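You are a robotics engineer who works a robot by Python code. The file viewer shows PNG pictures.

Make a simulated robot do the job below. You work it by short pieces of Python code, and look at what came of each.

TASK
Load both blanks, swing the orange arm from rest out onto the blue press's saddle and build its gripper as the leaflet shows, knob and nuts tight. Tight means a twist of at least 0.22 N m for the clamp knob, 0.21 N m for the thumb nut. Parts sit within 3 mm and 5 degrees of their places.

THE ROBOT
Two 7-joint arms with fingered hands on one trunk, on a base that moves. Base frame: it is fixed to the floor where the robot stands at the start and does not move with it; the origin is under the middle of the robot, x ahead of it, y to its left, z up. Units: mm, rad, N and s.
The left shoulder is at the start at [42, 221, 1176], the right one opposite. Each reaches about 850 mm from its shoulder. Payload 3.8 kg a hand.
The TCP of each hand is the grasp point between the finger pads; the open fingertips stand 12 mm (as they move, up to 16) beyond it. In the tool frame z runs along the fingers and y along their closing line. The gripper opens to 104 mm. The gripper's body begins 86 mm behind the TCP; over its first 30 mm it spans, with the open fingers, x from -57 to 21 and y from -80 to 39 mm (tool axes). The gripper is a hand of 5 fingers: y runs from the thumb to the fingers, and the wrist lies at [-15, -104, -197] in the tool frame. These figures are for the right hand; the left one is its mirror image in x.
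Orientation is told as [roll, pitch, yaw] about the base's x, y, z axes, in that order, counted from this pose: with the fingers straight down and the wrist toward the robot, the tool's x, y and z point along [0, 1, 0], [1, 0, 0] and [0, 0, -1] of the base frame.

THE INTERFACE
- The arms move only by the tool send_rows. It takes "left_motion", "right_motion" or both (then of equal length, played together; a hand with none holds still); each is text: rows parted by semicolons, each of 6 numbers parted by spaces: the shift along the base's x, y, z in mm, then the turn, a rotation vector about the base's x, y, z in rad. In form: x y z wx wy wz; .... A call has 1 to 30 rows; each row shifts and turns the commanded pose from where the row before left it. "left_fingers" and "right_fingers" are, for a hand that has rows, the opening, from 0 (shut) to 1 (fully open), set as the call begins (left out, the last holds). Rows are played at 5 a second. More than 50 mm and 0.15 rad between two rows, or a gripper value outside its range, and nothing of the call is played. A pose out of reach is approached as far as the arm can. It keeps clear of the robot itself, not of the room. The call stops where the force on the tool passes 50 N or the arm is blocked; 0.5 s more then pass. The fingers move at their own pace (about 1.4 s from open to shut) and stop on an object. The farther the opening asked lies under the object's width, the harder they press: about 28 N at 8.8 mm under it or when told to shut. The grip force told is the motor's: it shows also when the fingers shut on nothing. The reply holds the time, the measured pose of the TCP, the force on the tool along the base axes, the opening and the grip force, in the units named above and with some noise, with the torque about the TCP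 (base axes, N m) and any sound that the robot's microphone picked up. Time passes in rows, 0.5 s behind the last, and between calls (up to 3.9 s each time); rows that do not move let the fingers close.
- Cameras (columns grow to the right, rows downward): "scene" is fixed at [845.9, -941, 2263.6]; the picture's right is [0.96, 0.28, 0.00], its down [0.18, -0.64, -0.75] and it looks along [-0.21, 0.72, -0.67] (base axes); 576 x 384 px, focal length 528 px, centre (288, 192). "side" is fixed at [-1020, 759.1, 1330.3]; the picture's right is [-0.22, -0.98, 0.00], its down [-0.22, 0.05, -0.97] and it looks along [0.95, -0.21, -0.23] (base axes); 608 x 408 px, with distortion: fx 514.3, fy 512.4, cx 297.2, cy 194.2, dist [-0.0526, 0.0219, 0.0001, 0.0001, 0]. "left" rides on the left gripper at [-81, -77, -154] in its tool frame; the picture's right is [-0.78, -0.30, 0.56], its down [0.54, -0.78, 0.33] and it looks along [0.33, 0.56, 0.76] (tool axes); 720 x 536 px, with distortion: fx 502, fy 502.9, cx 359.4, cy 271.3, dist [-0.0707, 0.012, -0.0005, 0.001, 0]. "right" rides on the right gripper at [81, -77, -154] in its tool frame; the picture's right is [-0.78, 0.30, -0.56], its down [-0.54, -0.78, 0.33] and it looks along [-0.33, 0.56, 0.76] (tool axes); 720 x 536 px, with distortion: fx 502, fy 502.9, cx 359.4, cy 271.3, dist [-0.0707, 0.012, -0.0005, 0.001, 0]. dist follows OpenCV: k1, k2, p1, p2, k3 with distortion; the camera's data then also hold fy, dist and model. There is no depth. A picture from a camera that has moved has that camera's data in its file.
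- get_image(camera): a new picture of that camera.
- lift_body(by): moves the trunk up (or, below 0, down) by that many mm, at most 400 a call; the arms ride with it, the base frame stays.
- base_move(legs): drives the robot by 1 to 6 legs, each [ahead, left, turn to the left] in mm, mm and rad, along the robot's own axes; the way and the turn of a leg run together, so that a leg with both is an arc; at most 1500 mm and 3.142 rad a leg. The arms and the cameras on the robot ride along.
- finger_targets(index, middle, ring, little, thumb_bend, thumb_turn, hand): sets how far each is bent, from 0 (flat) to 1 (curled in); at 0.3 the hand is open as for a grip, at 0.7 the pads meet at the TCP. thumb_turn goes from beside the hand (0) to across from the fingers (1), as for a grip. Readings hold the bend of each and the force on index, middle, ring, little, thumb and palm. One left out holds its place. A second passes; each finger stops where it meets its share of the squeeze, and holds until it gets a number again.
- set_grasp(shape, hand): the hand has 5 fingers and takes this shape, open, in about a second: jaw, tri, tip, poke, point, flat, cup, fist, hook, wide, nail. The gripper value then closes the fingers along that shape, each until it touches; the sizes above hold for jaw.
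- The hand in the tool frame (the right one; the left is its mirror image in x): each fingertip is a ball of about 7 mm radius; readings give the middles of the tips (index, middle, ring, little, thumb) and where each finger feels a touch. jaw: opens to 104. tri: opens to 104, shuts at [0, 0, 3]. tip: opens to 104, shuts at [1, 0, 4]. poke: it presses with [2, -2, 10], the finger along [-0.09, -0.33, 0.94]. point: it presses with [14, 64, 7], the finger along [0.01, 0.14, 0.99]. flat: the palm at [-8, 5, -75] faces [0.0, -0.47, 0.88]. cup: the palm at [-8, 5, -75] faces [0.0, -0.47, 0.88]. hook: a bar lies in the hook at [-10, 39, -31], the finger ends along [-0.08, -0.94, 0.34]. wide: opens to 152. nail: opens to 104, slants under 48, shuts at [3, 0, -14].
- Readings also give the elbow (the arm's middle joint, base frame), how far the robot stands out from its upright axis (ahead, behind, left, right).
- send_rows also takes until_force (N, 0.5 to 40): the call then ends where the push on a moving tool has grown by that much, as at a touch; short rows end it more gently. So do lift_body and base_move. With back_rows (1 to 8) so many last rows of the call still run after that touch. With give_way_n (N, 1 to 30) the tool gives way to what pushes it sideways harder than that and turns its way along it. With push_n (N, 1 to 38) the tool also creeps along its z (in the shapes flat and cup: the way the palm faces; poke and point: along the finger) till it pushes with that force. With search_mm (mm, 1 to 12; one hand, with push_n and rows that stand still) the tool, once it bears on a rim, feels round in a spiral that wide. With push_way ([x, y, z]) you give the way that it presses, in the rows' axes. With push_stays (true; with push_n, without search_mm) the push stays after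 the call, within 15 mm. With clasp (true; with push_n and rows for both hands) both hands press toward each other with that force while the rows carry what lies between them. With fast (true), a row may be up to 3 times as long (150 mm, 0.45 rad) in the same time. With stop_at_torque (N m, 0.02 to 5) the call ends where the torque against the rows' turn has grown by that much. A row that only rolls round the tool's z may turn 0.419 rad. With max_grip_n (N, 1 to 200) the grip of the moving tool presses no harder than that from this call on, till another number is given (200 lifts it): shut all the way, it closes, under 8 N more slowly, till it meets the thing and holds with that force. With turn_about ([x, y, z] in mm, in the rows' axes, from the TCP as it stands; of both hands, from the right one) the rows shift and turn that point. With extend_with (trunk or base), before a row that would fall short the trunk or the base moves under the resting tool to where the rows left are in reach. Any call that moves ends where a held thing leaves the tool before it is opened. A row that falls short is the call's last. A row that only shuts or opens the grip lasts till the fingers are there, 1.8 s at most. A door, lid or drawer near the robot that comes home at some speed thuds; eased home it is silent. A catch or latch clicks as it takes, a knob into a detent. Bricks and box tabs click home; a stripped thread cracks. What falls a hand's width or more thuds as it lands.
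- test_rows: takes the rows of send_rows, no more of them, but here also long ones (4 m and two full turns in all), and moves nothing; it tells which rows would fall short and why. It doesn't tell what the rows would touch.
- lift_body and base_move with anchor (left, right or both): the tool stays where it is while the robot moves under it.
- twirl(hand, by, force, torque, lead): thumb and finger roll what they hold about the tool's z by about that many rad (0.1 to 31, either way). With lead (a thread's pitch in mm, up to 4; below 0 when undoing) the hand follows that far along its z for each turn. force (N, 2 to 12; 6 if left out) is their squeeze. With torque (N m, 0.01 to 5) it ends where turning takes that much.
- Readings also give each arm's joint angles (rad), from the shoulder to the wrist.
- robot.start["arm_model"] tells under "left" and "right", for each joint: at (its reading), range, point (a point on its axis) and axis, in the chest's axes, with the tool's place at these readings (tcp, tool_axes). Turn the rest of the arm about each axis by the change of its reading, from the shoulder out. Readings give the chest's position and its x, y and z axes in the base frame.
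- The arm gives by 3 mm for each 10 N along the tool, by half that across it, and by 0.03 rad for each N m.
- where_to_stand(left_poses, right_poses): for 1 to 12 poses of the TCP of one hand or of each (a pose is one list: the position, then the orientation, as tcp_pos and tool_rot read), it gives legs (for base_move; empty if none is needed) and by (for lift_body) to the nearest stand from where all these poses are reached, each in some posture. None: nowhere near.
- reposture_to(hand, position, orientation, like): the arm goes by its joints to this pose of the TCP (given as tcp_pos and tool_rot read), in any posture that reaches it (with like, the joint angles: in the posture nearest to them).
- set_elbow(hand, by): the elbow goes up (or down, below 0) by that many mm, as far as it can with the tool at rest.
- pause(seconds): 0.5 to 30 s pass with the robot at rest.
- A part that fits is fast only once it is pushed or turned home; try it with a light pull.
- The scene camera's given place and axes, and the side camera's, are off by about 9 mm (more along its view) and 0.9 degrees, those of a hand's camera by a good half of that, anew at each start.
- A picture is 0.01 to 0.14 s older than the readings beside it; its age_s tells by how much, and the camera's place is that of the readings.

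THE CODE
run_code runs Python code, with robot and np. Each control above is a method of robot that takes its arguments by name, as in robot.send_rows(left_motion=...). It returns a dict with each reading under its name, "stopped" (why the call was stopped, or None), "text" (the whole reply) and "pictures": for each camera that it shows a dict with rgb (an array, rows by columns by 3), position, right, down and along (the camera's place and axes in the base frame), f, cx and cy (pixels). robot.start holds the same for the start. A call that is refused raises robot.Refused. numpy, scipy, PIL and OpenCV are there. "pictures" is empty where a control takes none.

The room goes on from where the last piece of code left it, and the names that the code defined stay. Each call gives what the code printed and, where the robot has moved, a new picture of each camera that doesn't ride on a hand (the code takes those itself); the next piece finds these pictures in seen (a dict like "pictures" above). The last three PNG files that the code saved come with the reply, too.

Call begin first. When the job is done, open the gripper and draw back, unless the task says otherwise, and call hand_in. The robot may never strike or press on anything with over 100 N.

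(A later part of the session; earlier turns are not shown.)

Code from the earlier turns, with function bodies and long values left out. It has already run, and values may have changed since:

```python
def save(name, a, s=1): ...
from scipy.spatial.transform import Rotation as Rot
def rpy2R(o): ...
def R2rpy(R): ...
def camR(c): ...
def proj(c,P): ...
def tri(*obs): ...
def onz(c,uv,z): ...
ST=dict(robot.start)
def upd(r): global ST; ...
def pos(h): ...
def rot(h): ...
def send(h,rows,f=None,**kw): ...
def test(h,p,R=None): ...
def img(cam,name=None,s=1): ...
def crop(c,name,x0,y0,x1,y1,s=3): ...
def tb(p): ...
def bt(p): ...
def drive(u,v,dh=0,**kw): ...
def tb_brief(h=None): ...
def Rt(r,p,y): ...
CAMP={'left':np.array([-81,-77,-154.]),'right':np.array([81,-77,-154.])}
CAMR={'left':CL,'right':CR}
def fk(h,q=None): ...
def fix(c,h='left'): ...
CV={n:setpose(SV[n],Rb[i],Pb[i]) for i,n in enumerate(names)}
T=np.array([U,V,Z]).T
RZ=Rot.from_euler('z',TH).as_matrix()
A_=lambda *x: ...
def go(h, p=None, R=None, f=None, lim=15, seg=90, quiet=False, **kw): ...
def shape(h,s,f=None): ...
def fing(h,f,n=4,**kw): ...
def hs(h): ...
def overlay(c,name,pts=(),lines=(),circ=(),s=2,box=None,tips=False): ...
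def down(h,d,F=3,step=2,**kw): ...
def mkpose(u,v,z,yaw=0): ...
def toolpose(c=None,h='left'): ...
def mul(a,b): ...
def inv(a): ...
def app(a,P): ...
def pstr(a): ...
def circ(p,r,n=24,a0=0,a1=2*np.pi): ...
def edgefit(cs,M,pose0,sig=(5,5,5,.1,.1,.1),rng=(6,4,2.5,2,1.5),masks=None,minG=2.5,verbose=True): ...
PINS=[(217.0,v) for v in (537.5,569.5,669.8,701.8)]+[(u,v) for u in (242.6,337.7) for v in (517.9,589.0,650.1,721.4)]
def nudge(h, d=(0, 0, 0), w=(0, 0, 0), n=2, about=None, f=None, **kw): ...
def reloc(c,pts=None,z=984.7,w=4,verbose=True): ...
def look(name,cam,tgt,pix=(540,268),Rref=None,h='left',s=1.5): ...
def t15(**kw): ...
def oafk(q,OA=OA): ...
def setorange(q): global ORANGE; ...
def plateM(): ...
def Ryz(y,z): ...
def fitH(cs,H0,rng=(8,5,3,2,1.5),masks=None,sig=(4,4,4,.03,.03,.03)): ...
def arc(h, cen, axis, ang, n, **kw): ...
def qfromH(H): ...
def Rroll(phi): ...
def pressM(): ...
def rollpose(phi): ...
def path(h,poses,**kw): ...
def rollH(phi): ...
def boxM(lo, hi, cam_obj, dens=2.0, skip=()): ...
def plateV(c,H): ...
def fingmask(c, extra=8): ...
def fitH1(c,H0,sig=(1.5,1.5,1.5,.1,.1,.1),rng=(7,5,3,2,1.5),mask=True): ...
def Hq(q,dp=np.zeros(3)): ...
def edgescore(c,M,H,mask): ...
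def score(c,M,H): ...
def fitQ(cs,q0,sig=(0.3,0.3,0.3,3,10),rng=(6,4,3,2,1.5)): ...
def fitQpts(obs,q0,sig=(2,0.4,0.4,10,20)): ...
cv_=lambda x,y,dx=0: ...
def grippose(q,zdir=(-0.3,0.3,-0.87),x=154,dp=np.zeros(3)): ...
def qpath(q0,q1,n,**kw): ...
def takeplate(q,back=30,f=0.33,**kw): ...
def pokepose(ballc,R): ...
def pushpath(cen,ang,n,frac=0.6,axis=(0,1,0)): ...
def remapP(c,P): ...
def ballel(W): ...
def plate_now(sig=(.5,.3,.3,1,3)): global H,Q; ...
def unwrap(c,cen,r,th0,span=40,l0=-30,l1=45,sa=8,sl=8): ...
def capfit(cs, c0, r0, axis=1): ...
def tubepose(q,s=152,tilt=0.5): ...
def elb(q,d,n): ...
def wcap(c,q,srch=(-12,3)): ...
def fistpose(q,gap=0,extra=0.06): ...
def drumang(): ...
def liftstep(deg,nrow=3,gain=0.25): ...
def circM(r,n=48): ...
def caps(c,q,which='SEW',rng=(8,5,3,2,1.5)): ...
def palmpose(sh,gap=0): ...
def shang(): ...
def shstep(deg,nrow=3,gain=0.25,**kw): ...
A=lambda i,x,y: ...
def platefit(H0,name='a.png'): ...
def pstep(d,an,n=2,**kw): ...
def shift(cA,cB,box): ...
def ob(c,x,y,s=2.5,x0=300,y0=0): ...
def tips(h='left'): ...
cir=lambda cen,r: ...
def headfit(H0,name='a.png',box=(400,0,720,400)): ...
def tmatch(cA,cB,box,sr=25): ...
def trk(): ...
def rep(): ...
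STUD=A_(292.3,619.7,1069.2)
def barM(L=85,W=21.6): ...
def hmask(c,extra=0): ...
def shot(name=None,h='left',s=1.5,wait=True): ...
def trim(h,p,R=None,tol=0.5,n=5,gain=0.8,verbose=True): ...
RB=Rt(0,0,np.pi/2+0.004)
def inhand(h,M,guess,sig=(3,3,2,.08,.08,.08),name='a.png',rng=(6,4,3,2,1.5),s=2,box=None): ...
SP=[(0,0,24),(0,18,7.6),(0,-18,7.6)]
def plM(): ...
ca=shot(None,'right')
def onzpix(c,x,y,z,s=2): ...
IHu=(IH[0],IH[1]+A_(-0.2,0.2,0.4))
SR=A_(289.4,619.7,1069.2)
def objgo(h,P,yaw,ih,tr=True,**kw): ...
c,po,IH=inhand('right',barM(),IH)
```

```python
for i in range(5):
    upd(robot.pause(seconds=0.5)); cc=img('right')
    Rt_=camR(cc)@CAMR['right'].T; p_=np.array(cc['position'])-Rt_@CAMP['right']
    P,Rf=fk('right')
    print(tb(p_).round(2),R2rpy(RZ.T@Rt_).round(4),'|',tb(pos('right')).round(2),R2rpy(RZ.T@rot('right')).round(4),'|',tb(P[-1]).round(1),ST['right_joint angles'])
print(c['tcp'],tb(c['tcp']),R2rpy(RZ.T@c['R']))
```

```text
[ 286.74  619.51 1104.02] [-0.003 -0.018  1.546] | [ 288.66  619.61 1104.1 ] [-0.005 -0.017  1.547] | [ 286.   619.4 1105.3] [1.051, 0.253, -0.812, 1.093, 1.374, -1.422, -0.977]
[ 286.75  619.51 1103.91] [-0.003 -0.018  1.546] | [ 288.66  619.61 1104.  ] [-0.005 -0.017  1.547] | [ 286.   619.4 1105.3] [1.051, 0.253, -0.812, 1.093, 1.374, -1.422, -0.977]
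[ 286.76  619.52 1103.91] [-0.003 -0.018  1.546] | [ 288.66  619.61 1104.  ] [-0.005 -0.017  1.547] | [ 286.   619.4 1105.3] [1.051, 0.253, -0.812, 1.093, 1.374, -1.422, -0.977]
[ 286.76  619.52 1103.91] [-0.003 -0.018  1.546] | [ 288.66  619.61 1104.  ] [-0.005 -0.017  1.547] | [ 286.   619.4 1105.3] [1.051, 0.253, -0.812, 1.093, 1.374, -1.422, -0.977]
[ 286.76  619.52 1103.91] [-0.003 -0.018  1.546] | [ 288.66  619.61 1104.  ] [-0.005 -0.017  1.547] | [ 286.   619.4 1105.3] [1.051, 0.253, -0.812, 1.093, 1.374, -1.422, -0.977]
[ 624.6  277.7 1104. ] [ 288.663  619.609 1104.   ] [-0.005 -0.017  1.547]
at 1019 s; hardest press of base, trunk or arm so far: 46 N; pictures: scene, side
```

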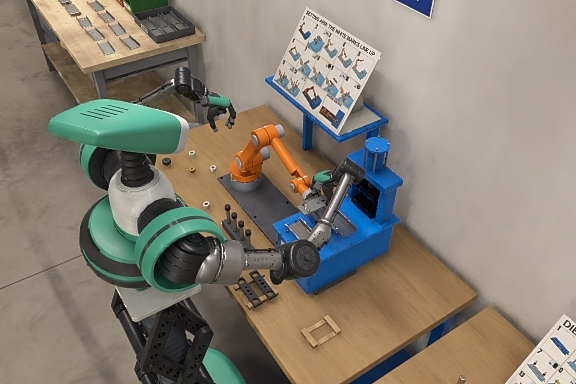

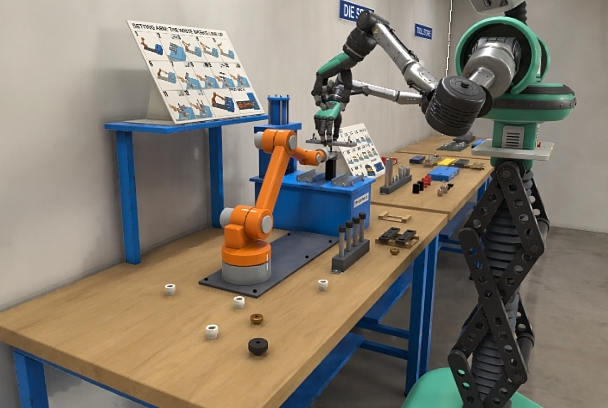

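```python
def cpose(h,cc=None):
    cc=img(h) if cc is None else cc
    Rt_=camR(cc)@CAMR[h].T; U_,_,V_=np.linalg.svd(Rt_); Rt_=U_@V_
    return Rt_,np.array(cc['position'])-Rt_@CAMP[h]
def shot(name=None,h='left',s=1.5,wait=True):
    if wait: upd(robot.pause(seconds=0.5))
    raw=img(h); R_,p_=cpose(h,raw); c=fix(raw,h); c['tcp']=p_; c['R']=R_; c['hand']=h; c['tips']=np.array(ST[h+'_fingertips'])
    if name: CV[name]=c; save(name+'.png',c['rgb'],s)
    return c
def tp(h):
    R_,p_=cpose(h); return T.T@R_,tb(p_)
def trim(h,p,R,tol=0.35,n=4,gain=0.9,verbose=True):
    for i in range(n+1):
        R_,p_=cpose(h); e=bt(p)-p_; w=Rot.from_matrix(R@R_.T).as_rotvec()
        if (np.linalg.norm(e)<tol and np.linalg.norm(w)<0.004) or i==n: break
        r=send(h,[np.r_[e*gain,w*gain],np.zeros(6)]); assert not r['stopped'],r['stopped']
    if verbose: print('trim',i,tb(p_).round(1),'err',tb(e).round(1),'ang %.3f'%np.linalg.norm(w))
def objgo(h,P,yaw,ih,tr=True,**kw):
    t_=mul(mkpose(*P,yaw),inv(ih)); go(h,t_[1],T@t_[0],quiet=True,**kw)
    if tr: trim(h,t_[1],T@t_[0])
    print('obj',pstr(mul(tp(h),ih)))
IH=mul(inv(tp('right')),po); print(pstr(IH))
nudge('right',w=(0,0,0.008),n=1)
r=down('right',12,F=2.5,step=1.5); print(pstr(mul(tp('right'),IH)))
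c=shot(None,'right'); crop(c,'a.png',200,250,460,480,4)
```

```text
pos [ 0.09 -2.67 -3.74] rpy(deg) [179.24   0.15 179.14]
right p [ 287.6  617.5 1092.9] F [ 0.5  0.  -2.5] M [0.01 0.02 0.  ] w 32.6 g 22.2 ff [10.8, 10.7, 0.1, 0.0, 21.8, 0.0] stop None
pos [ 289.25  619.16 1094.69] rpy(deg) [ 0.16 -0.27 89.87]
at 1022 s; hardest press of base, trunk or arm so far: 46 N; pictures: scene, side, a.png
```

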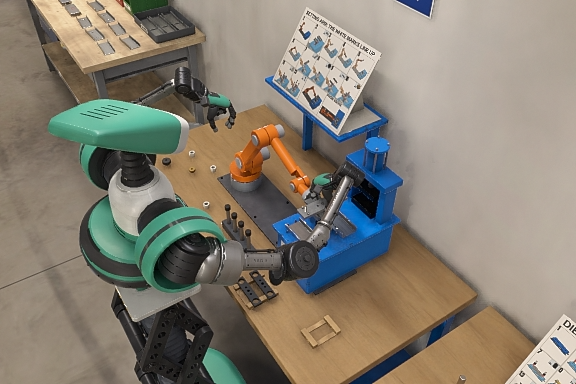

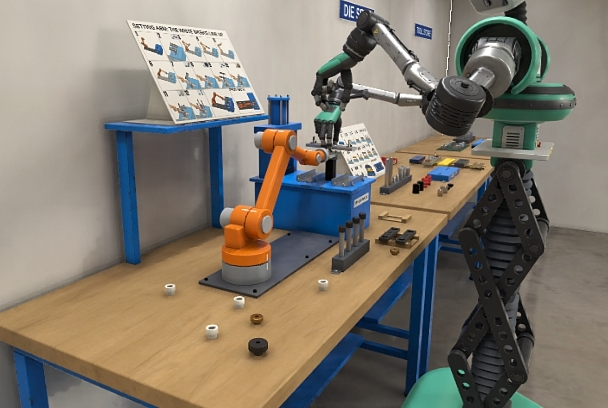

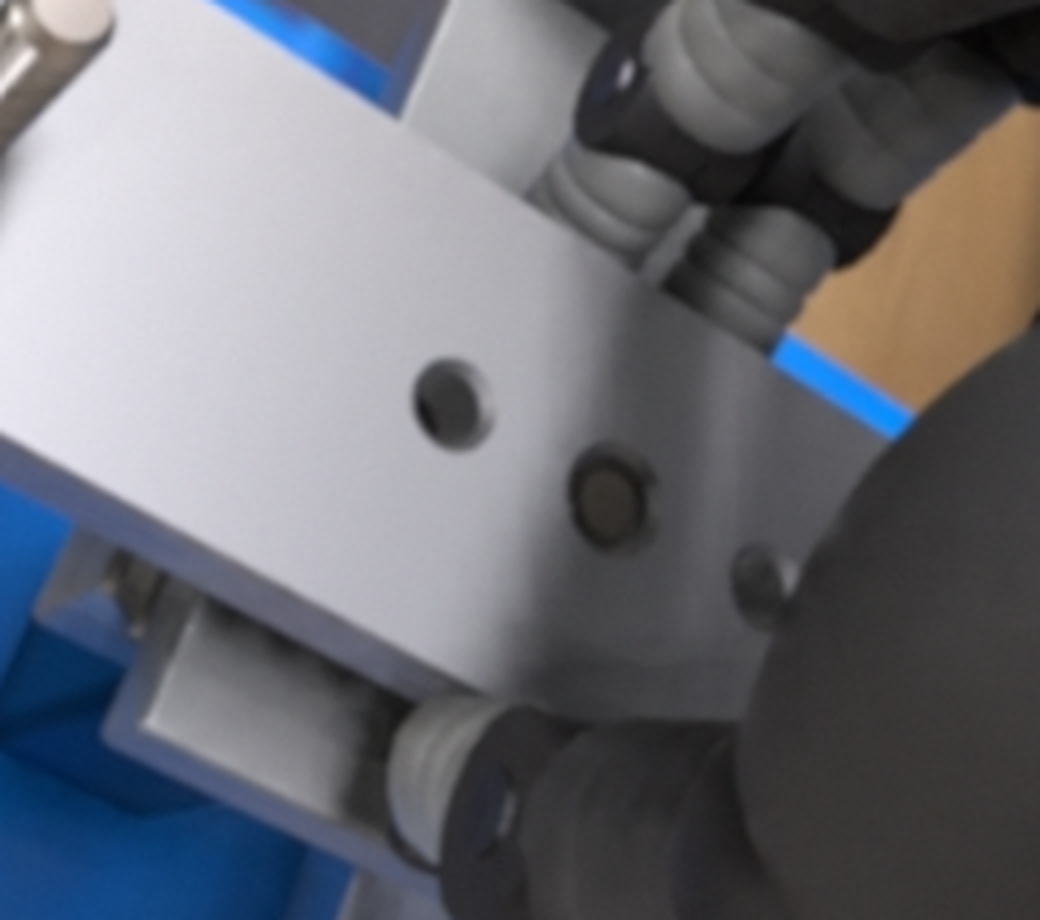

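```python
nudge('right',(0.1,0.4,0),n=1)
r=down('right',18,F=2.5,step=1.2); print(pstr(mul(tp('right'),IH))); print(ST.get('right_touches'),[k for k in ST if 'right' in k])
c=shot(None,'right'); crop(c,'a.png',200,250,460,480,4)
```

```text
right p [ 287.9  619.2 1089.1] F [-0.2 -0.8 -2.8] M [ 0.    0.01 -0.01] w 32.6 g 22.1 ff [11.0, 10.6, 0.0, 0.0, 21.7, 0.0] stop stopped in row 5 (right hand): the force on the tool changed by as much as was asked; the commanded pose now lies on the row's line, as far along as the tool got
pos [ 289.95  619.2  1090.42] rpy(deg) [ 0.16 -0.35 89.85]
None ['right_tcp_pos', 'right_tool_rot', 'right_force', 'right_moment', 'right_width', 'right_grasp_force', 'right_shape', 'right_bend', 'right_finger forces', 'right_fingertips', 'right_joint angles', 'right_elbow', 'right_mean force', "right joints allow a turn about the tool's z of", 'right hand out of reach, approached as far as the arm can', 'right_touch', 'stopped in row 5 (right hand)']
at 1024 s; hardest press of base, trunk or arm so far: 46 N; pictures: scene, side, a.png
```

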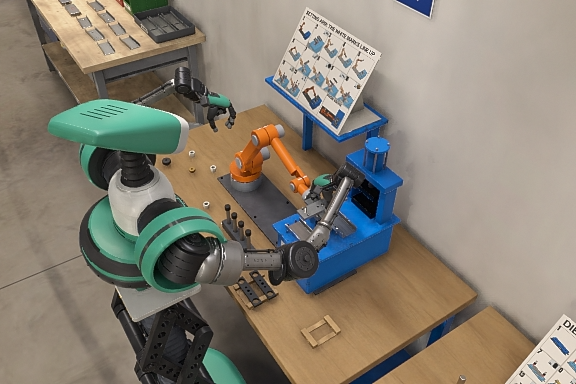

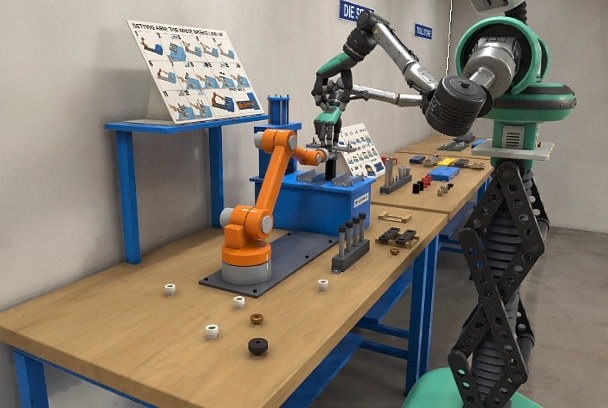

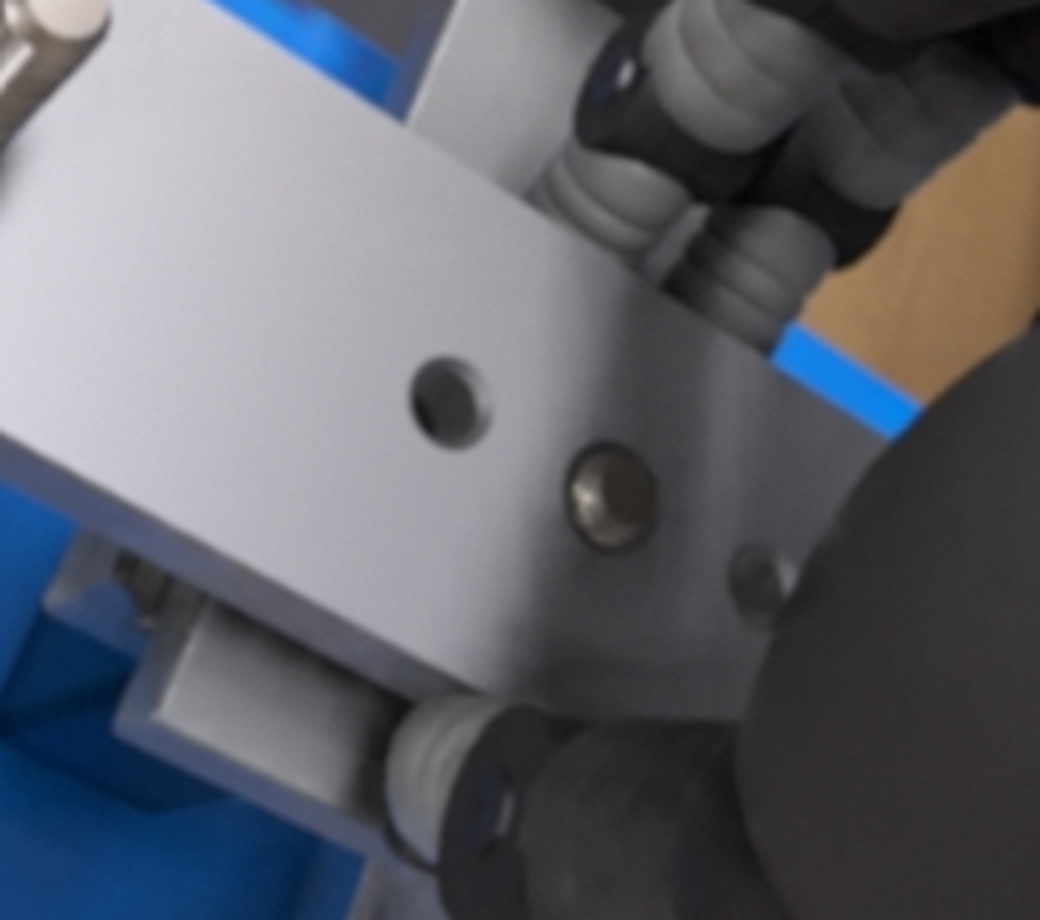

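```python
nudge('right',(-0.4,0.2,0),n=1)
r=down('right',14,F=3.5,step=1.2); print(pstr(mul(tp('right'),IH))); print(ST.get('right_touch'))
c=shot(None,'right'); crop(c,'a.png',200,250,460,480,4)
```

```text
right p [ 287.8  617.9 1083.9] F [ 0.6 -1.6 -1.7] M [-0.02 -0.02  0.02] w 32.6 g 21.7 ff [10.7, 10.6, 0.0, 0.1, 22.1, 0.0] stop stopped in row 7 (right hand): the force on the tool changed by as much as was asked; the commanded pose now lies on the row's line, as far along as the tool got
pos [ 291.07  619.45 1087.12] rpy(deg) [ 0.18 -0.27 90.02]
[[9.2, 17.5, 3.7], [-9.2, 18.3, 4.0], None, None, [0.0, -25.8, 2.1]]
at 1027 s; hardest press of base, trunk or arm so far: 46 N; pictures: scene, side, a.png
```

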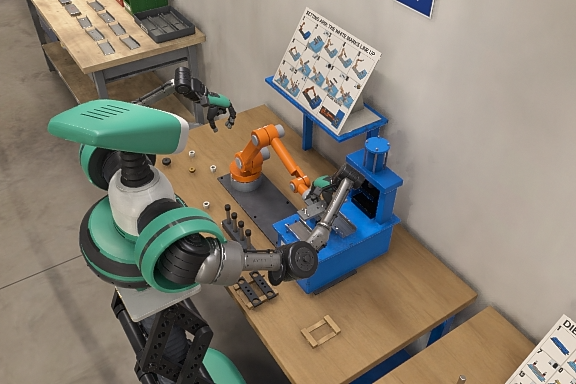

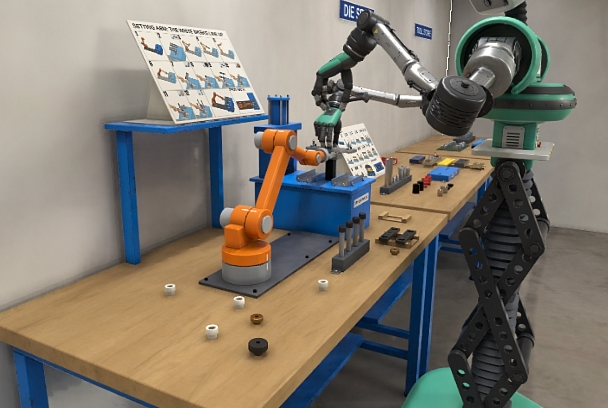

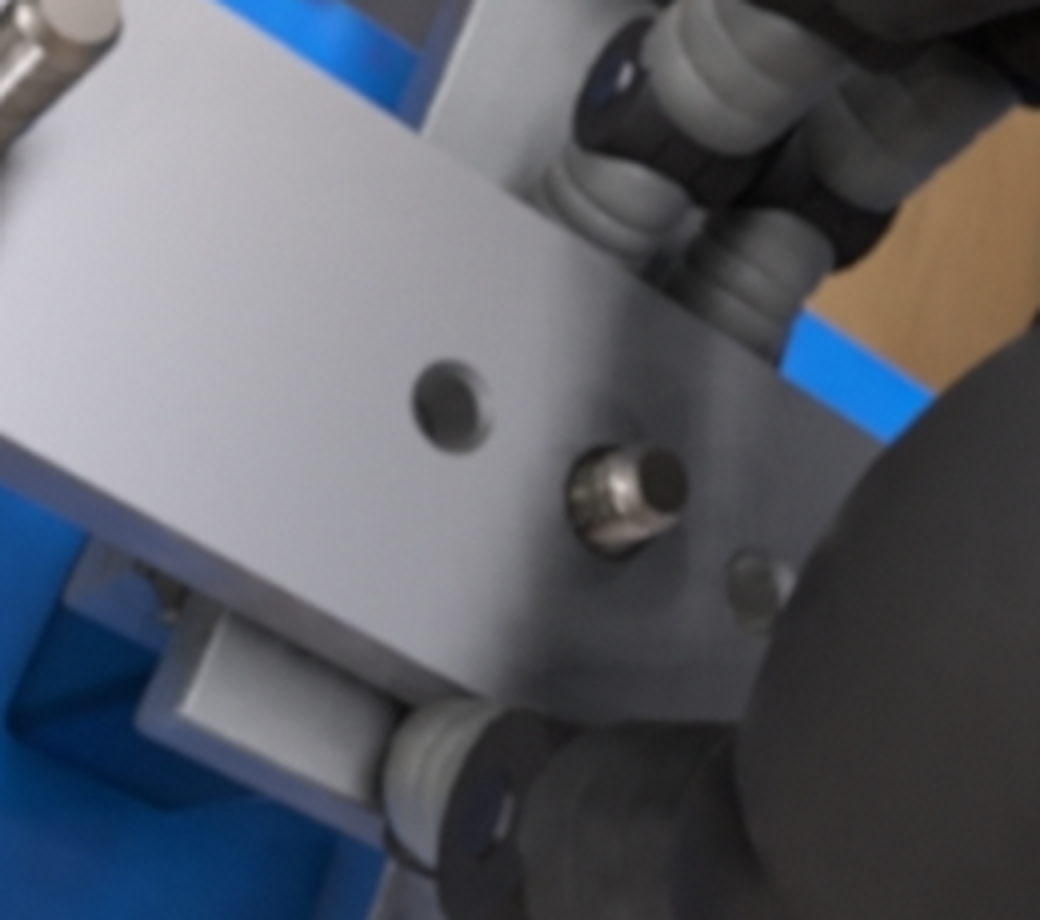

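```python
def mf(h,n=3):
    send(h,[np.zeros(6)]*n); return tb(ST[h+'_mean force'])
def creep(h,F0,steps,dz=1.0,Fz=4,gain=0.25,ih=None):
    F_=mf(h)-F0
    for i in range(steps):
        d=np.clip(F_*gain,-0.6,0.6); d[2]=-dz; d[:2]*=np.abs(F_[:2])>0.4
        r=send(h,[np.r_[bt(d),0,0,0]]+[np.zeros(6)]*3); F_=tb(ST[h+'_mean force'])-F0
        t_=tp(h); o=t_ if ih is None else mul(t_,ih)
        print(o[1].round(1),'F',F_.round(1),'M',tb(ST[h+'_moment']).round(2),ST[h+'_finger forces'],r['stopped'])
        if F_[2]>Fz or r['stopped']: break
    return F_
creep('right',A_(0.1,0,-2.3),8,ih=IH)
c=shot(None,'right'); crop(c,'a.png',200,250,460,480,4); print(ST['right_touch'])
```

```text
[ 291.1  619.4 1086.9] F [ 0.8 -0.9  1.5] M [-0.03 -0.01  0.05] [10.4, 10.5, 0.0, 0.0, 21.8, 0.1] None
[ 290.   618.4 1086.7] F [ 0.8 -1.5  1.9] M [-0.05  0.01  0.03] [10.4, 10.7, 0.0, 0.0, 22.6, 0.1] None
[ 290.   618.3 1086.6] F [ 0.4 -0.5  4.8] M [ 0.04 -0.    0.04] [12.2, 10.8, 0.1, 0.1, 23.9, 0.0] None
[[8.1, 17.3, 5.2], [-7.9, 17.6, 4.3], None, None, [0.0, -27.7, 3.3]]
at 1031 s; hardest press of base, trunk or arm so far: 46 N; pictures: scene, side, a.png
```

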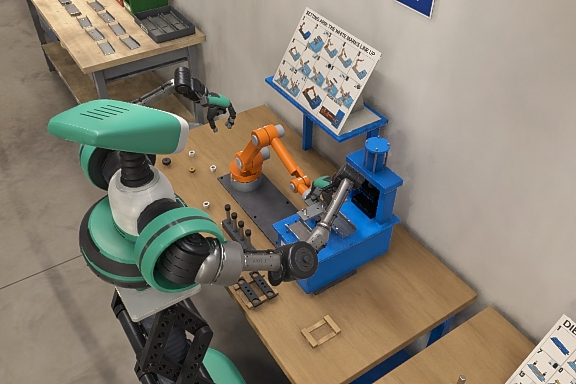

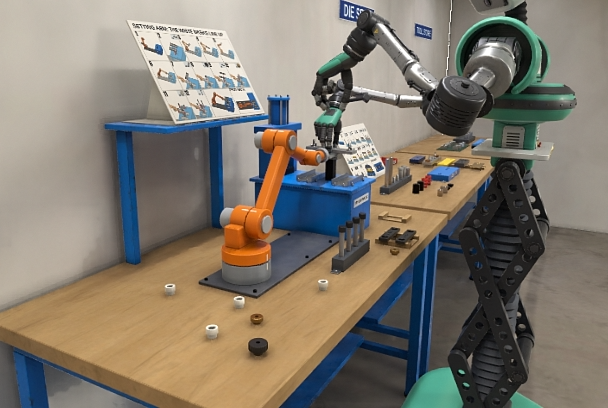

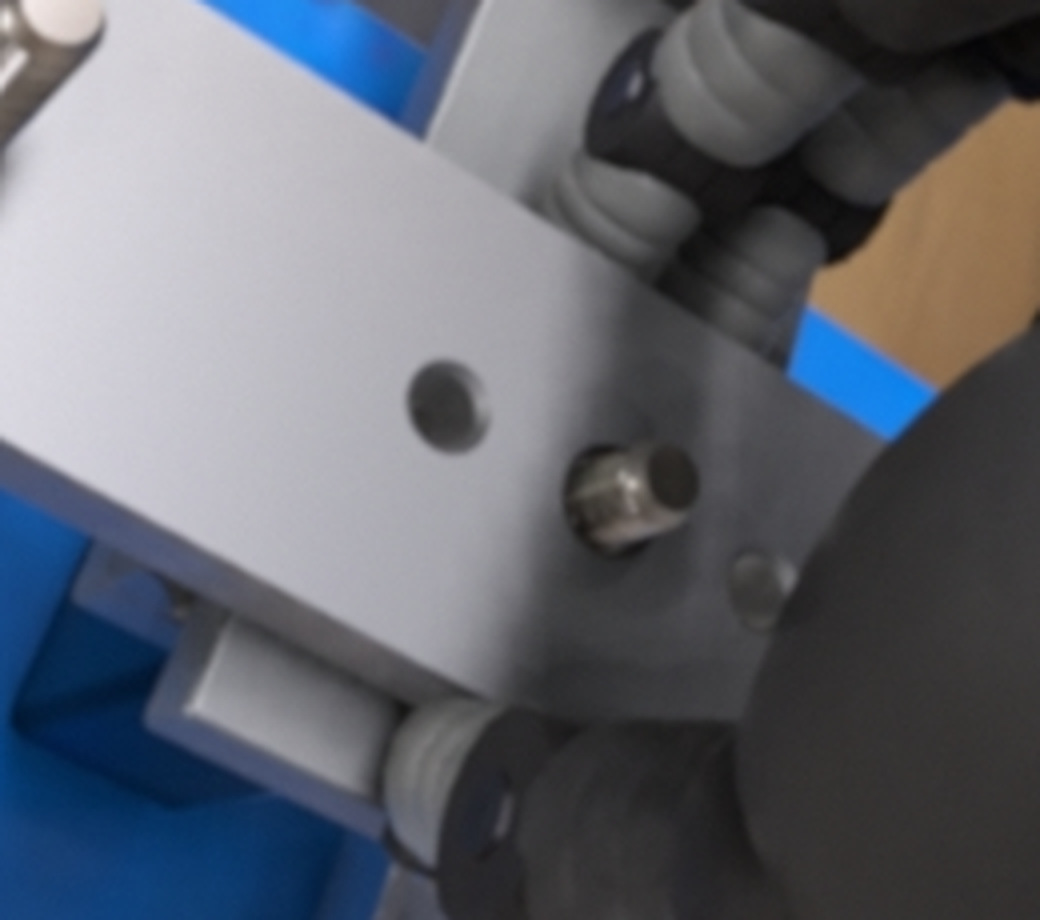

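```python
st=onzpix(c,200*4+672,250*4+477,1093.2,4); print(st)
for z in (1087,1085,1083,1081): print(z,onzpix(c,200*4+609,250*4+500,z,4).round(1))
po=edgefit(c,barM(),mul(toolpose(c),IH),sig=(3,3,2,.08,.08,.08),rng=(6,4,3,2,1.5),masks=[hmask(c)])
```

```text
[ 288.716  619.35  1093.2  ]
1087 [ 290.7  617.4 1087. ]
1085 [ 289.7  618.5 1085. ]
1083 [ 288.7  619.6 1083. ]
1081 [ 287.7  620.7 1081. ]
fit pos [ 290.3   618.08 1086.21] rpy(deg) [ 0.06 -1.38 89.75] n 145 / 268 med 0.16
at 1031 s; hardest press of base, trunk or arm so far: 46 N; pictures: none, as the robot has not moved
```

```python
nudge('right',(0,0,1.2),n=1)
fing('right',0.0,n=3,max_grip_n=2); hs('right')
fing('right',0.52,n=4); hs('right'); print(ST.get('sound'), [l for l in ST['text'].split('\n') if 'sound' in l or 'heard' in l])
c=shot(None,'right'); crop(c,'a.png',200,250,460,480,4)
nudge('right',(0,0,45),n=6); hs('right'); c=shot(None,'right'); save('b.png',c['rgb'],2)
```

```text
right p [ 286.7  618.  1082.8] F [0.6 0.9 0.7] M [-0.06  0.07  0.01] w 36.7 g 2.4 ff [6.3, 2.6, 0.0, 0.0, 5.3, 0.1] stop None
right p [ 287.7  619.4 1082.1] F [0.2 0.7 2. ] M [0.01 0.02 0.01] w 52.9 g 1.1 ff [1.2, 0.6, 0.1, 0.0, 1.1, 0.0] stop None
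None []
right p [ 290.1  618.6 1127.4] F [-0.6 -0.2 -0.7] M [ 0.01 -0.03 -0.03] w 53.9 g 0.0 ff [0.0, 0.0, 0.0, 0.1, 0.0, 0.0] stop None
at 1038 s; hardest press of base, trunk or arm so far: 46 N; pictures: scene, side, a.png, b.png
```

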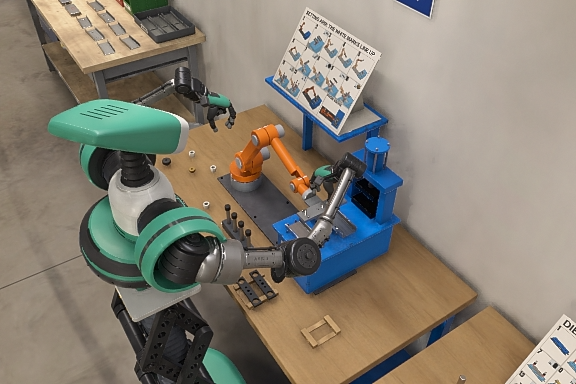

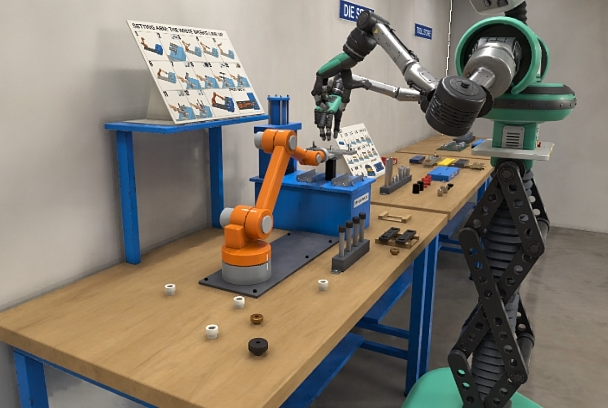

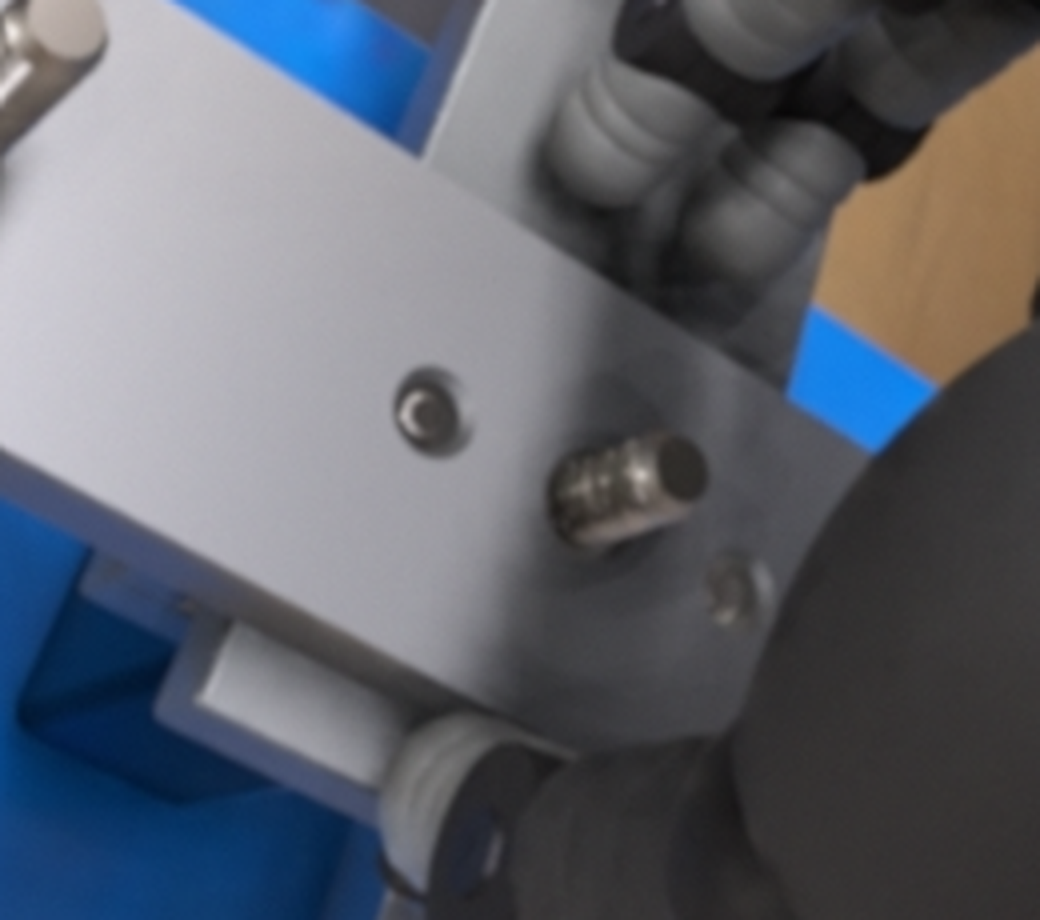

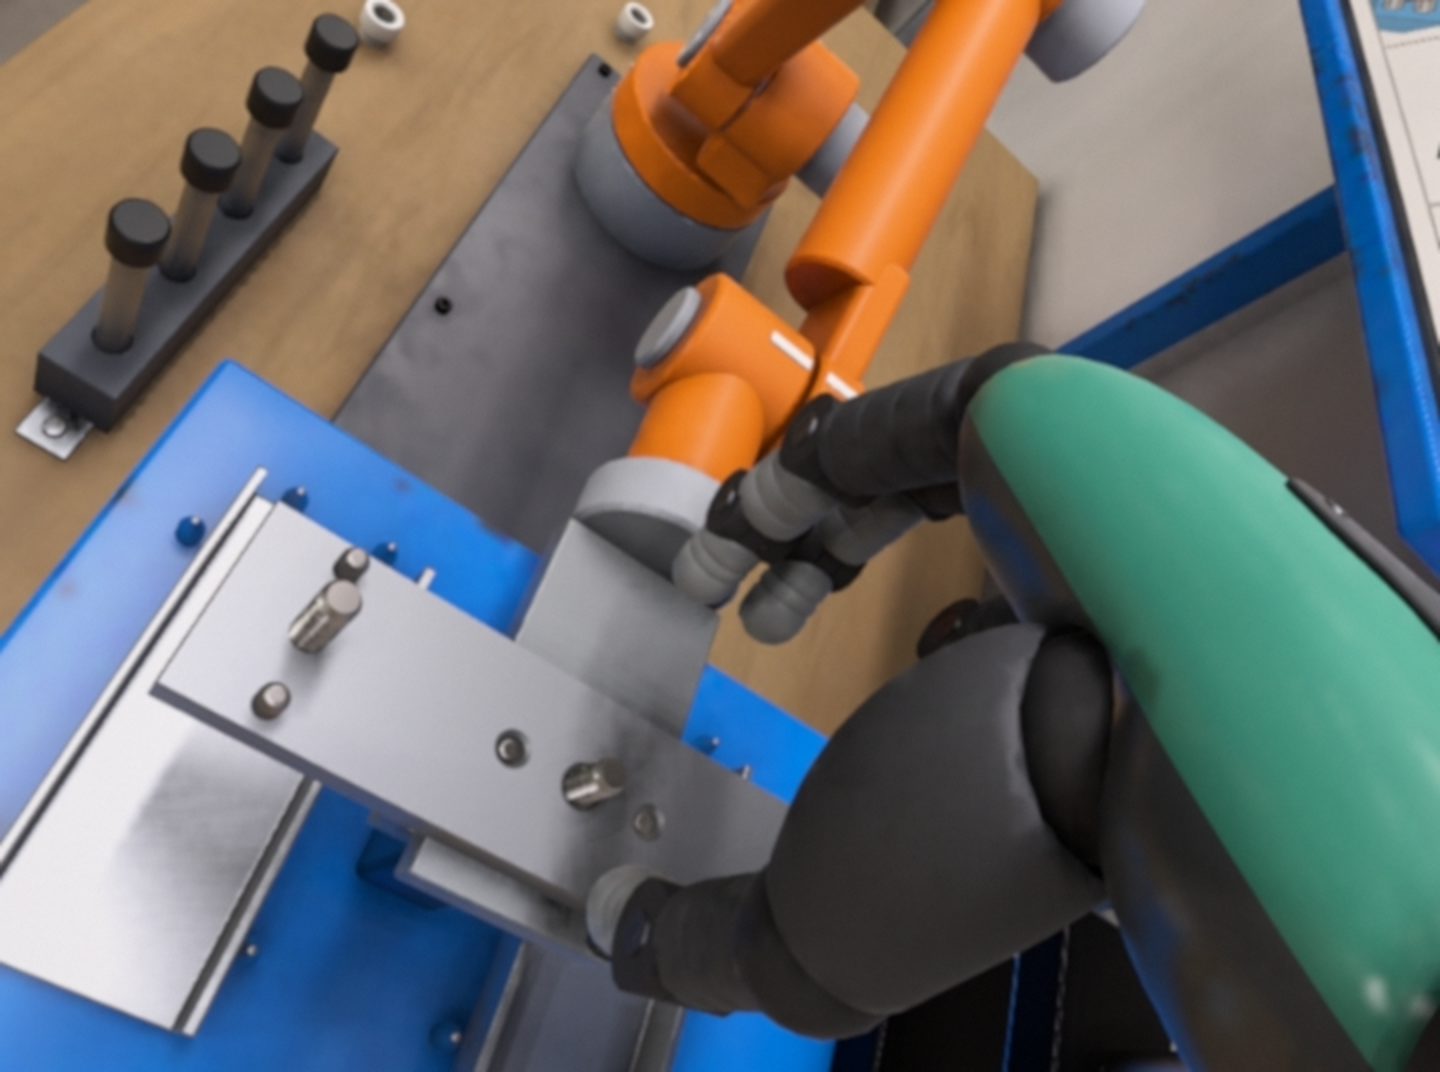

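```python
go('right',(340,600,1190),RB); go('right',(480,500,1230),Rt(0,0,0.8)); go('right',(620,400,1250),Rt(0,0,0))
drive(270,10); drive(-300,10); tb_brief()
shape('left','tip',0.55); print(np.array(ST['left_fingertips']))
print(test('left',bt((-516,394,818)),Rt(0,0,0)).split('\n')[0])
```

```text
right at [ 339.2  600.6 1188.6] err 1.7 0.002 clear (139, 'wrist-box2') elb [ 581.  341. 1269.] q [1.112, 0.377, -0.719, 1.264, 1.443, -1.62, -0.899]
right at [ 476.2  502.3 1231.9] err 4.9 0.004 clear (324, 'wrist-box2') elb [ 736.  214. 1264.] q [0.73, 1.009, -0.393, 2.065, 1.403, -1.468, -0.045]
right at [ 619.4  398.2 1248.3] err 2.6 0.005 clear (411, 'elbow-box4') elb [ 754.   76. 1226.] q [-0.199, 0.998, 0.731, 2.461, 1.187, -1.737, 0.447]
drive (array([271.837,   6.392]), np.float64(-0.003338668851224358)) None
drive (array([-299.752,    8.152]), np.float64(-0.0003386688512243552)) None
left p [-628.083  388.692 1250.6  ] F [-0.469  0.387 -0.2  ] M [-0.048  0.025  0.01 ] w 31.1 g 0.1 elb [-797.017   44.402 1270.2  ] q [0.037, 1.183, 0.38, 2.327, 1.162, -1.597, 0.564] stop None
right p [  46.47   336.302 1246.9  ] F [0.075 0.066 0.2  ] M [ 0.013 -0.015  0.02 ] w 53.9 g 0.1 elb [ 174.953   14.712 1227.7  ] q [-0.199, 0.998, 0.731, 2.457, 1.189, -1.735, 0.443] stop None
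[[ -0.1  35.1   4. ]
 [  9.4  -3.7 -47.1]
 [ 25.3  -6.7 -54.3]
 [ 36.1  -8.1 -61.9]
 [  0.4 -36.3   2.9]]
every row is in reach
at 1054 s; hardest press of base, trunk or arm so far: 46 N; pictures: scene, side
```

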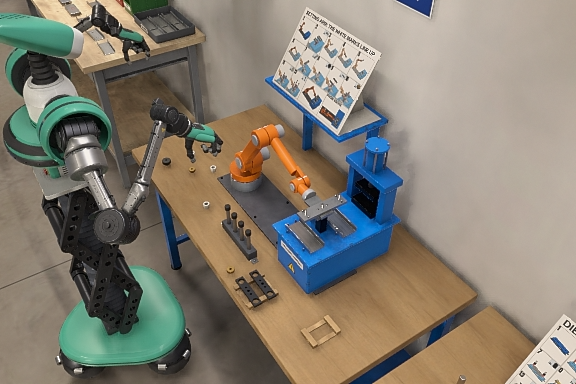

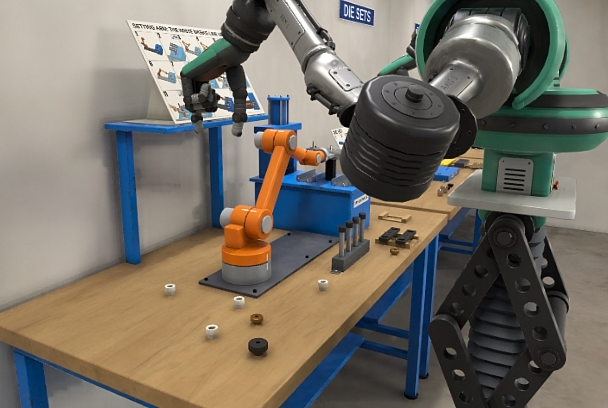

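```python
KB=A_(-516.6,394.2,819.6)
go('left',(-540,380,1000),Rt(0,0,0))
k1=look('k1',(-470,240,960),KB,(480,280),Rt(0,-0.4,0),s=0)
go('left',(-540,380,900),Rt(0,0,-0.6)); k2=shot()
go('left',(-516.6,394.2,870),Rt(0,0,0)); k3=shot()
def around(c,P,w=70,s=5,name=None,**kw):
    x,y=proj(c,bt(P))[0]; x=int(np.clip(x,w,720-w)); y=int(np.clip(y,w,536-w)); return overlay(c,name,s=s,box=(x-w,y-w,x+w,y+w),**kw)
save('a.png',np.hstack([around(c,KB,60,5,circ=[(KB,16.5)],pts=[KB]) for c in (k1,k2,k3)]))
```

```text
left at [-540.8  380.3 1000.1] err 0.9 0.007 clear (304, 'wrist-box4') elb [-741.    4. 1181.] q [-0.216, 0.88, -0.222, 2.286, 0.361, -1.189, 0.71]
k1 tcp [-562.  360.  845.] [ 0.041 -0.352  0.042]
left at [-562.6  362.1  846.6] err 2.2 0.008 clear (127, 'wrist-box4') elb [-650.  -93. 1131.] q [-0.539, 0.466, -0.19, 1.873, -0.583, -0.431, 1.023]
left at [-539.1  380.4  900.4] err 1.0 0.005 clear (204, 'wrist-box4') elb [-781.   66. 1249.] q [0.227, 1.183, -0.899, 1.925, 0.798, -0.517, 0.206]
left at [-515.1  394.5  870.9] err 1.8 0.004 clear (174, 'wrist-box4') elb [-723.   39. 1158.] q [-0.003, 0.831, -0.67, 1.911, 0.108, -0.911, 0.949]
at 1065 s; hardest press of base, trunk or arm so far: 46 N; pictures: scene, side, a.png
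```

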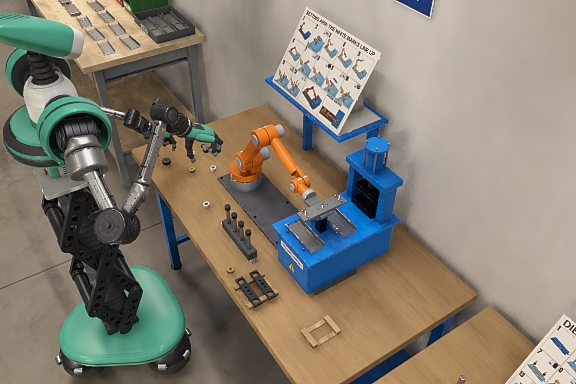

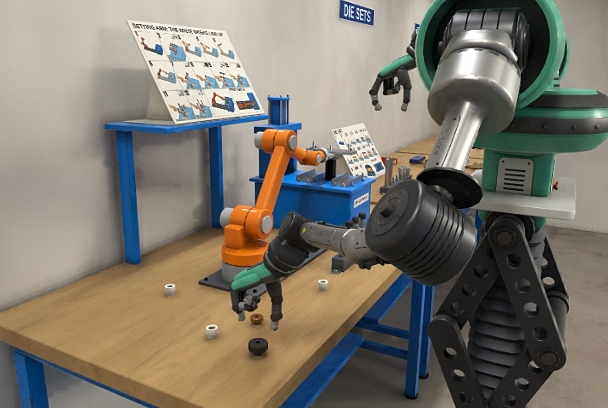

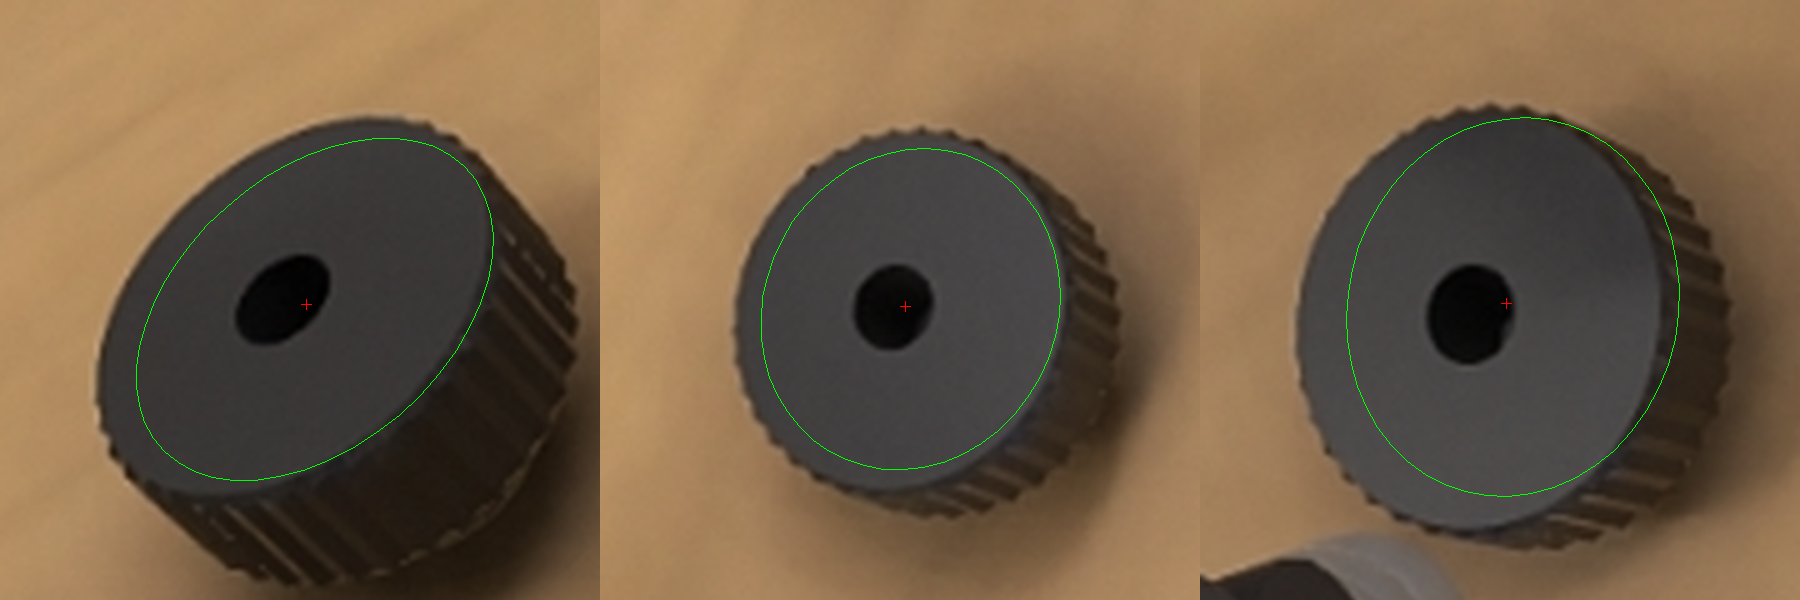

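```python
def holefit(cs,P0,r,sig=(5,5,3),rng=(8,5,3,2,1.5),masks=None,verbose=False,M=None):
    po=edgefit(cs,circ((0,0,0),r,32) if M is None else M,(np.eye(3),np.array(P0,float)),sig=(*sig,1e-4,1e-4,1e-4),rng=rng,masks=masks,verbose=verbose); return po[1]
def pix_of(c,P,dx,dy,s=5):
    x,y=proj(c,bt(P))[0]; return (c,(x+dx/s,y+dy/s))
P,e=tri(pix_of(k1,KB,283-306,300-304),pix_of(k2,KB,894-905,307-306),pix_of(k3,KB,1470-1506,314-303)); P=tb(P); print(P,e)
KB=holefit([k1,k2,k3],P,4.3,rng=(3,2,1.5),verbose=True)
for c in (k1,k2,k3): print(holefit([c],KB,4.3,sig=(5,5,.01),rng=(3,2,1.5)).round(1))
save('a.png',np.hstack([around(c,KB,60,5,circ=[(KB,18.5),(KB,4.3),(KB-A_(0,0,13),18.5)],pts=[KB]) for c in (k1,k2,k3)]))
```

```text
[-517.684  393.229  822.953] [0.7, 0.5, 1.0]
fit pos [-517.6   393.99  821.74] rpy(deg) [ 0.  0. -0.] n 71 / 96 med 0.34
[-517.7  393.9  821.7]
[-517.3  394.3  821.7]
[-519.3  394.1  821.7]
at 1065 s; hardest press of base, trunk or arm so far: 46 N; pictures: a.png
```

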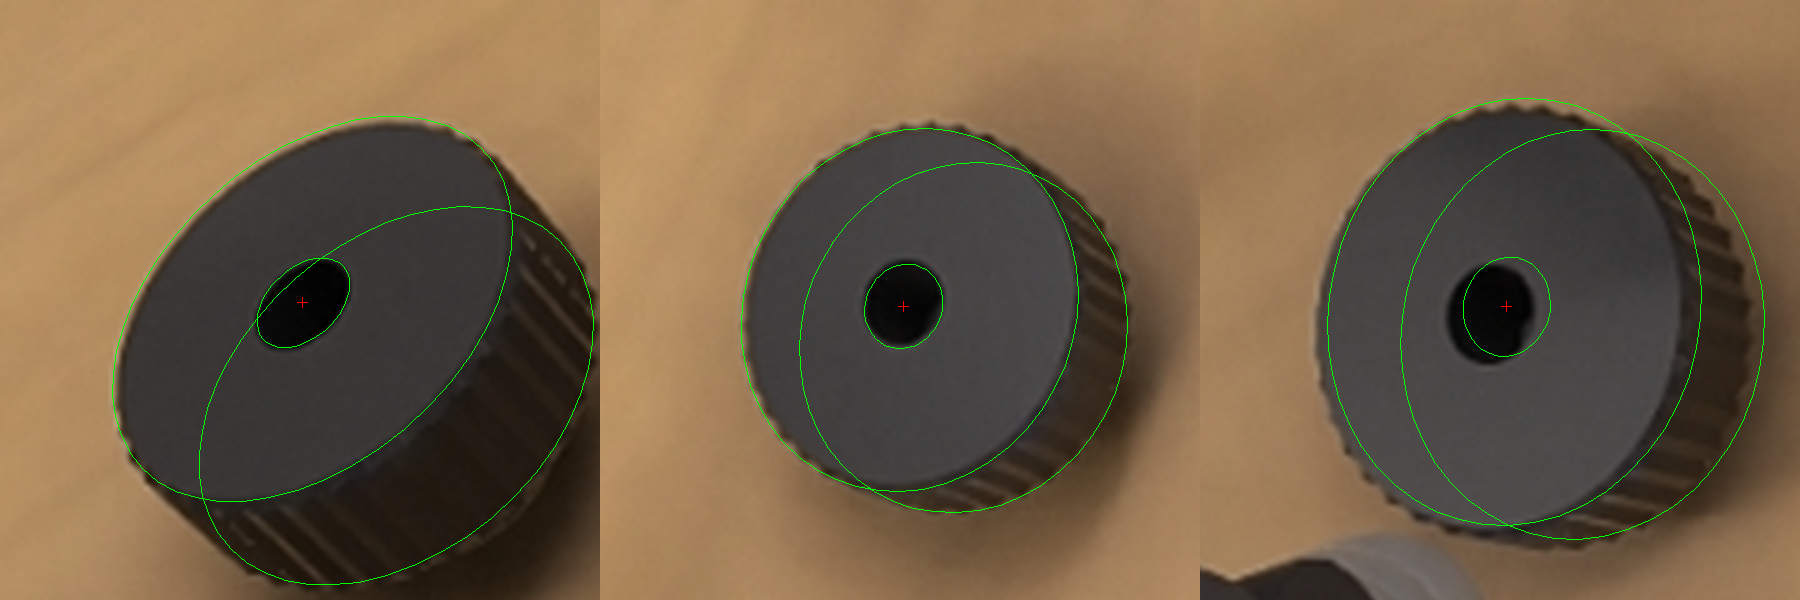

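```python
R0=Rt(0,0,0)
def intool(c,P): return app(inv(toolpose(c)),[P])[0]
go('left',(-518,394,842),R0,step=10,quiet=True); c=shot(); P=holefit([c],KB,4.3,sig=(5,5,.01),rng=(6,3,2,1.5)); e=P-tb(c['tcp']); print(P.round(1),e.round(1))
nudge('left',(e[0],e[1],0),n=1)
r=down('left',tb(c['tcp'])[2]-819,F=2,step=2); assert not r['stopped']
c=shot(); P=holefit([c],KB,4.3,sig=(5,5,.01),rng=(6,3,2,1.5)); print(P.round(1),tb(c['tcp']).round(1),intool(c,P).round(1))
overlay(c,'a.png',circ=[(P,18.5),(P,4.3)],s=3,box=(220,200,520,536),tips=True)
```

```text
[-518.2  395.1  821.7] [ -0.4   0.  -20.1]
left p [-517.7  394.6  817.8] F [-0.5  0.5  0.2] M [0.02 0.01 0.01] w 56.8 g 0.0 ff [0.0, 0.1, 0.0, 0.0, 0.0, 0.0] stop None
[-518.9  392.5  821.7] [-518.5  394.6  816.7] [-1.4 -1.6 -5. ]
at 1073 s; hardest press of base, trunk or arm so far: 46 N; pictures: scene, side, a.png
```

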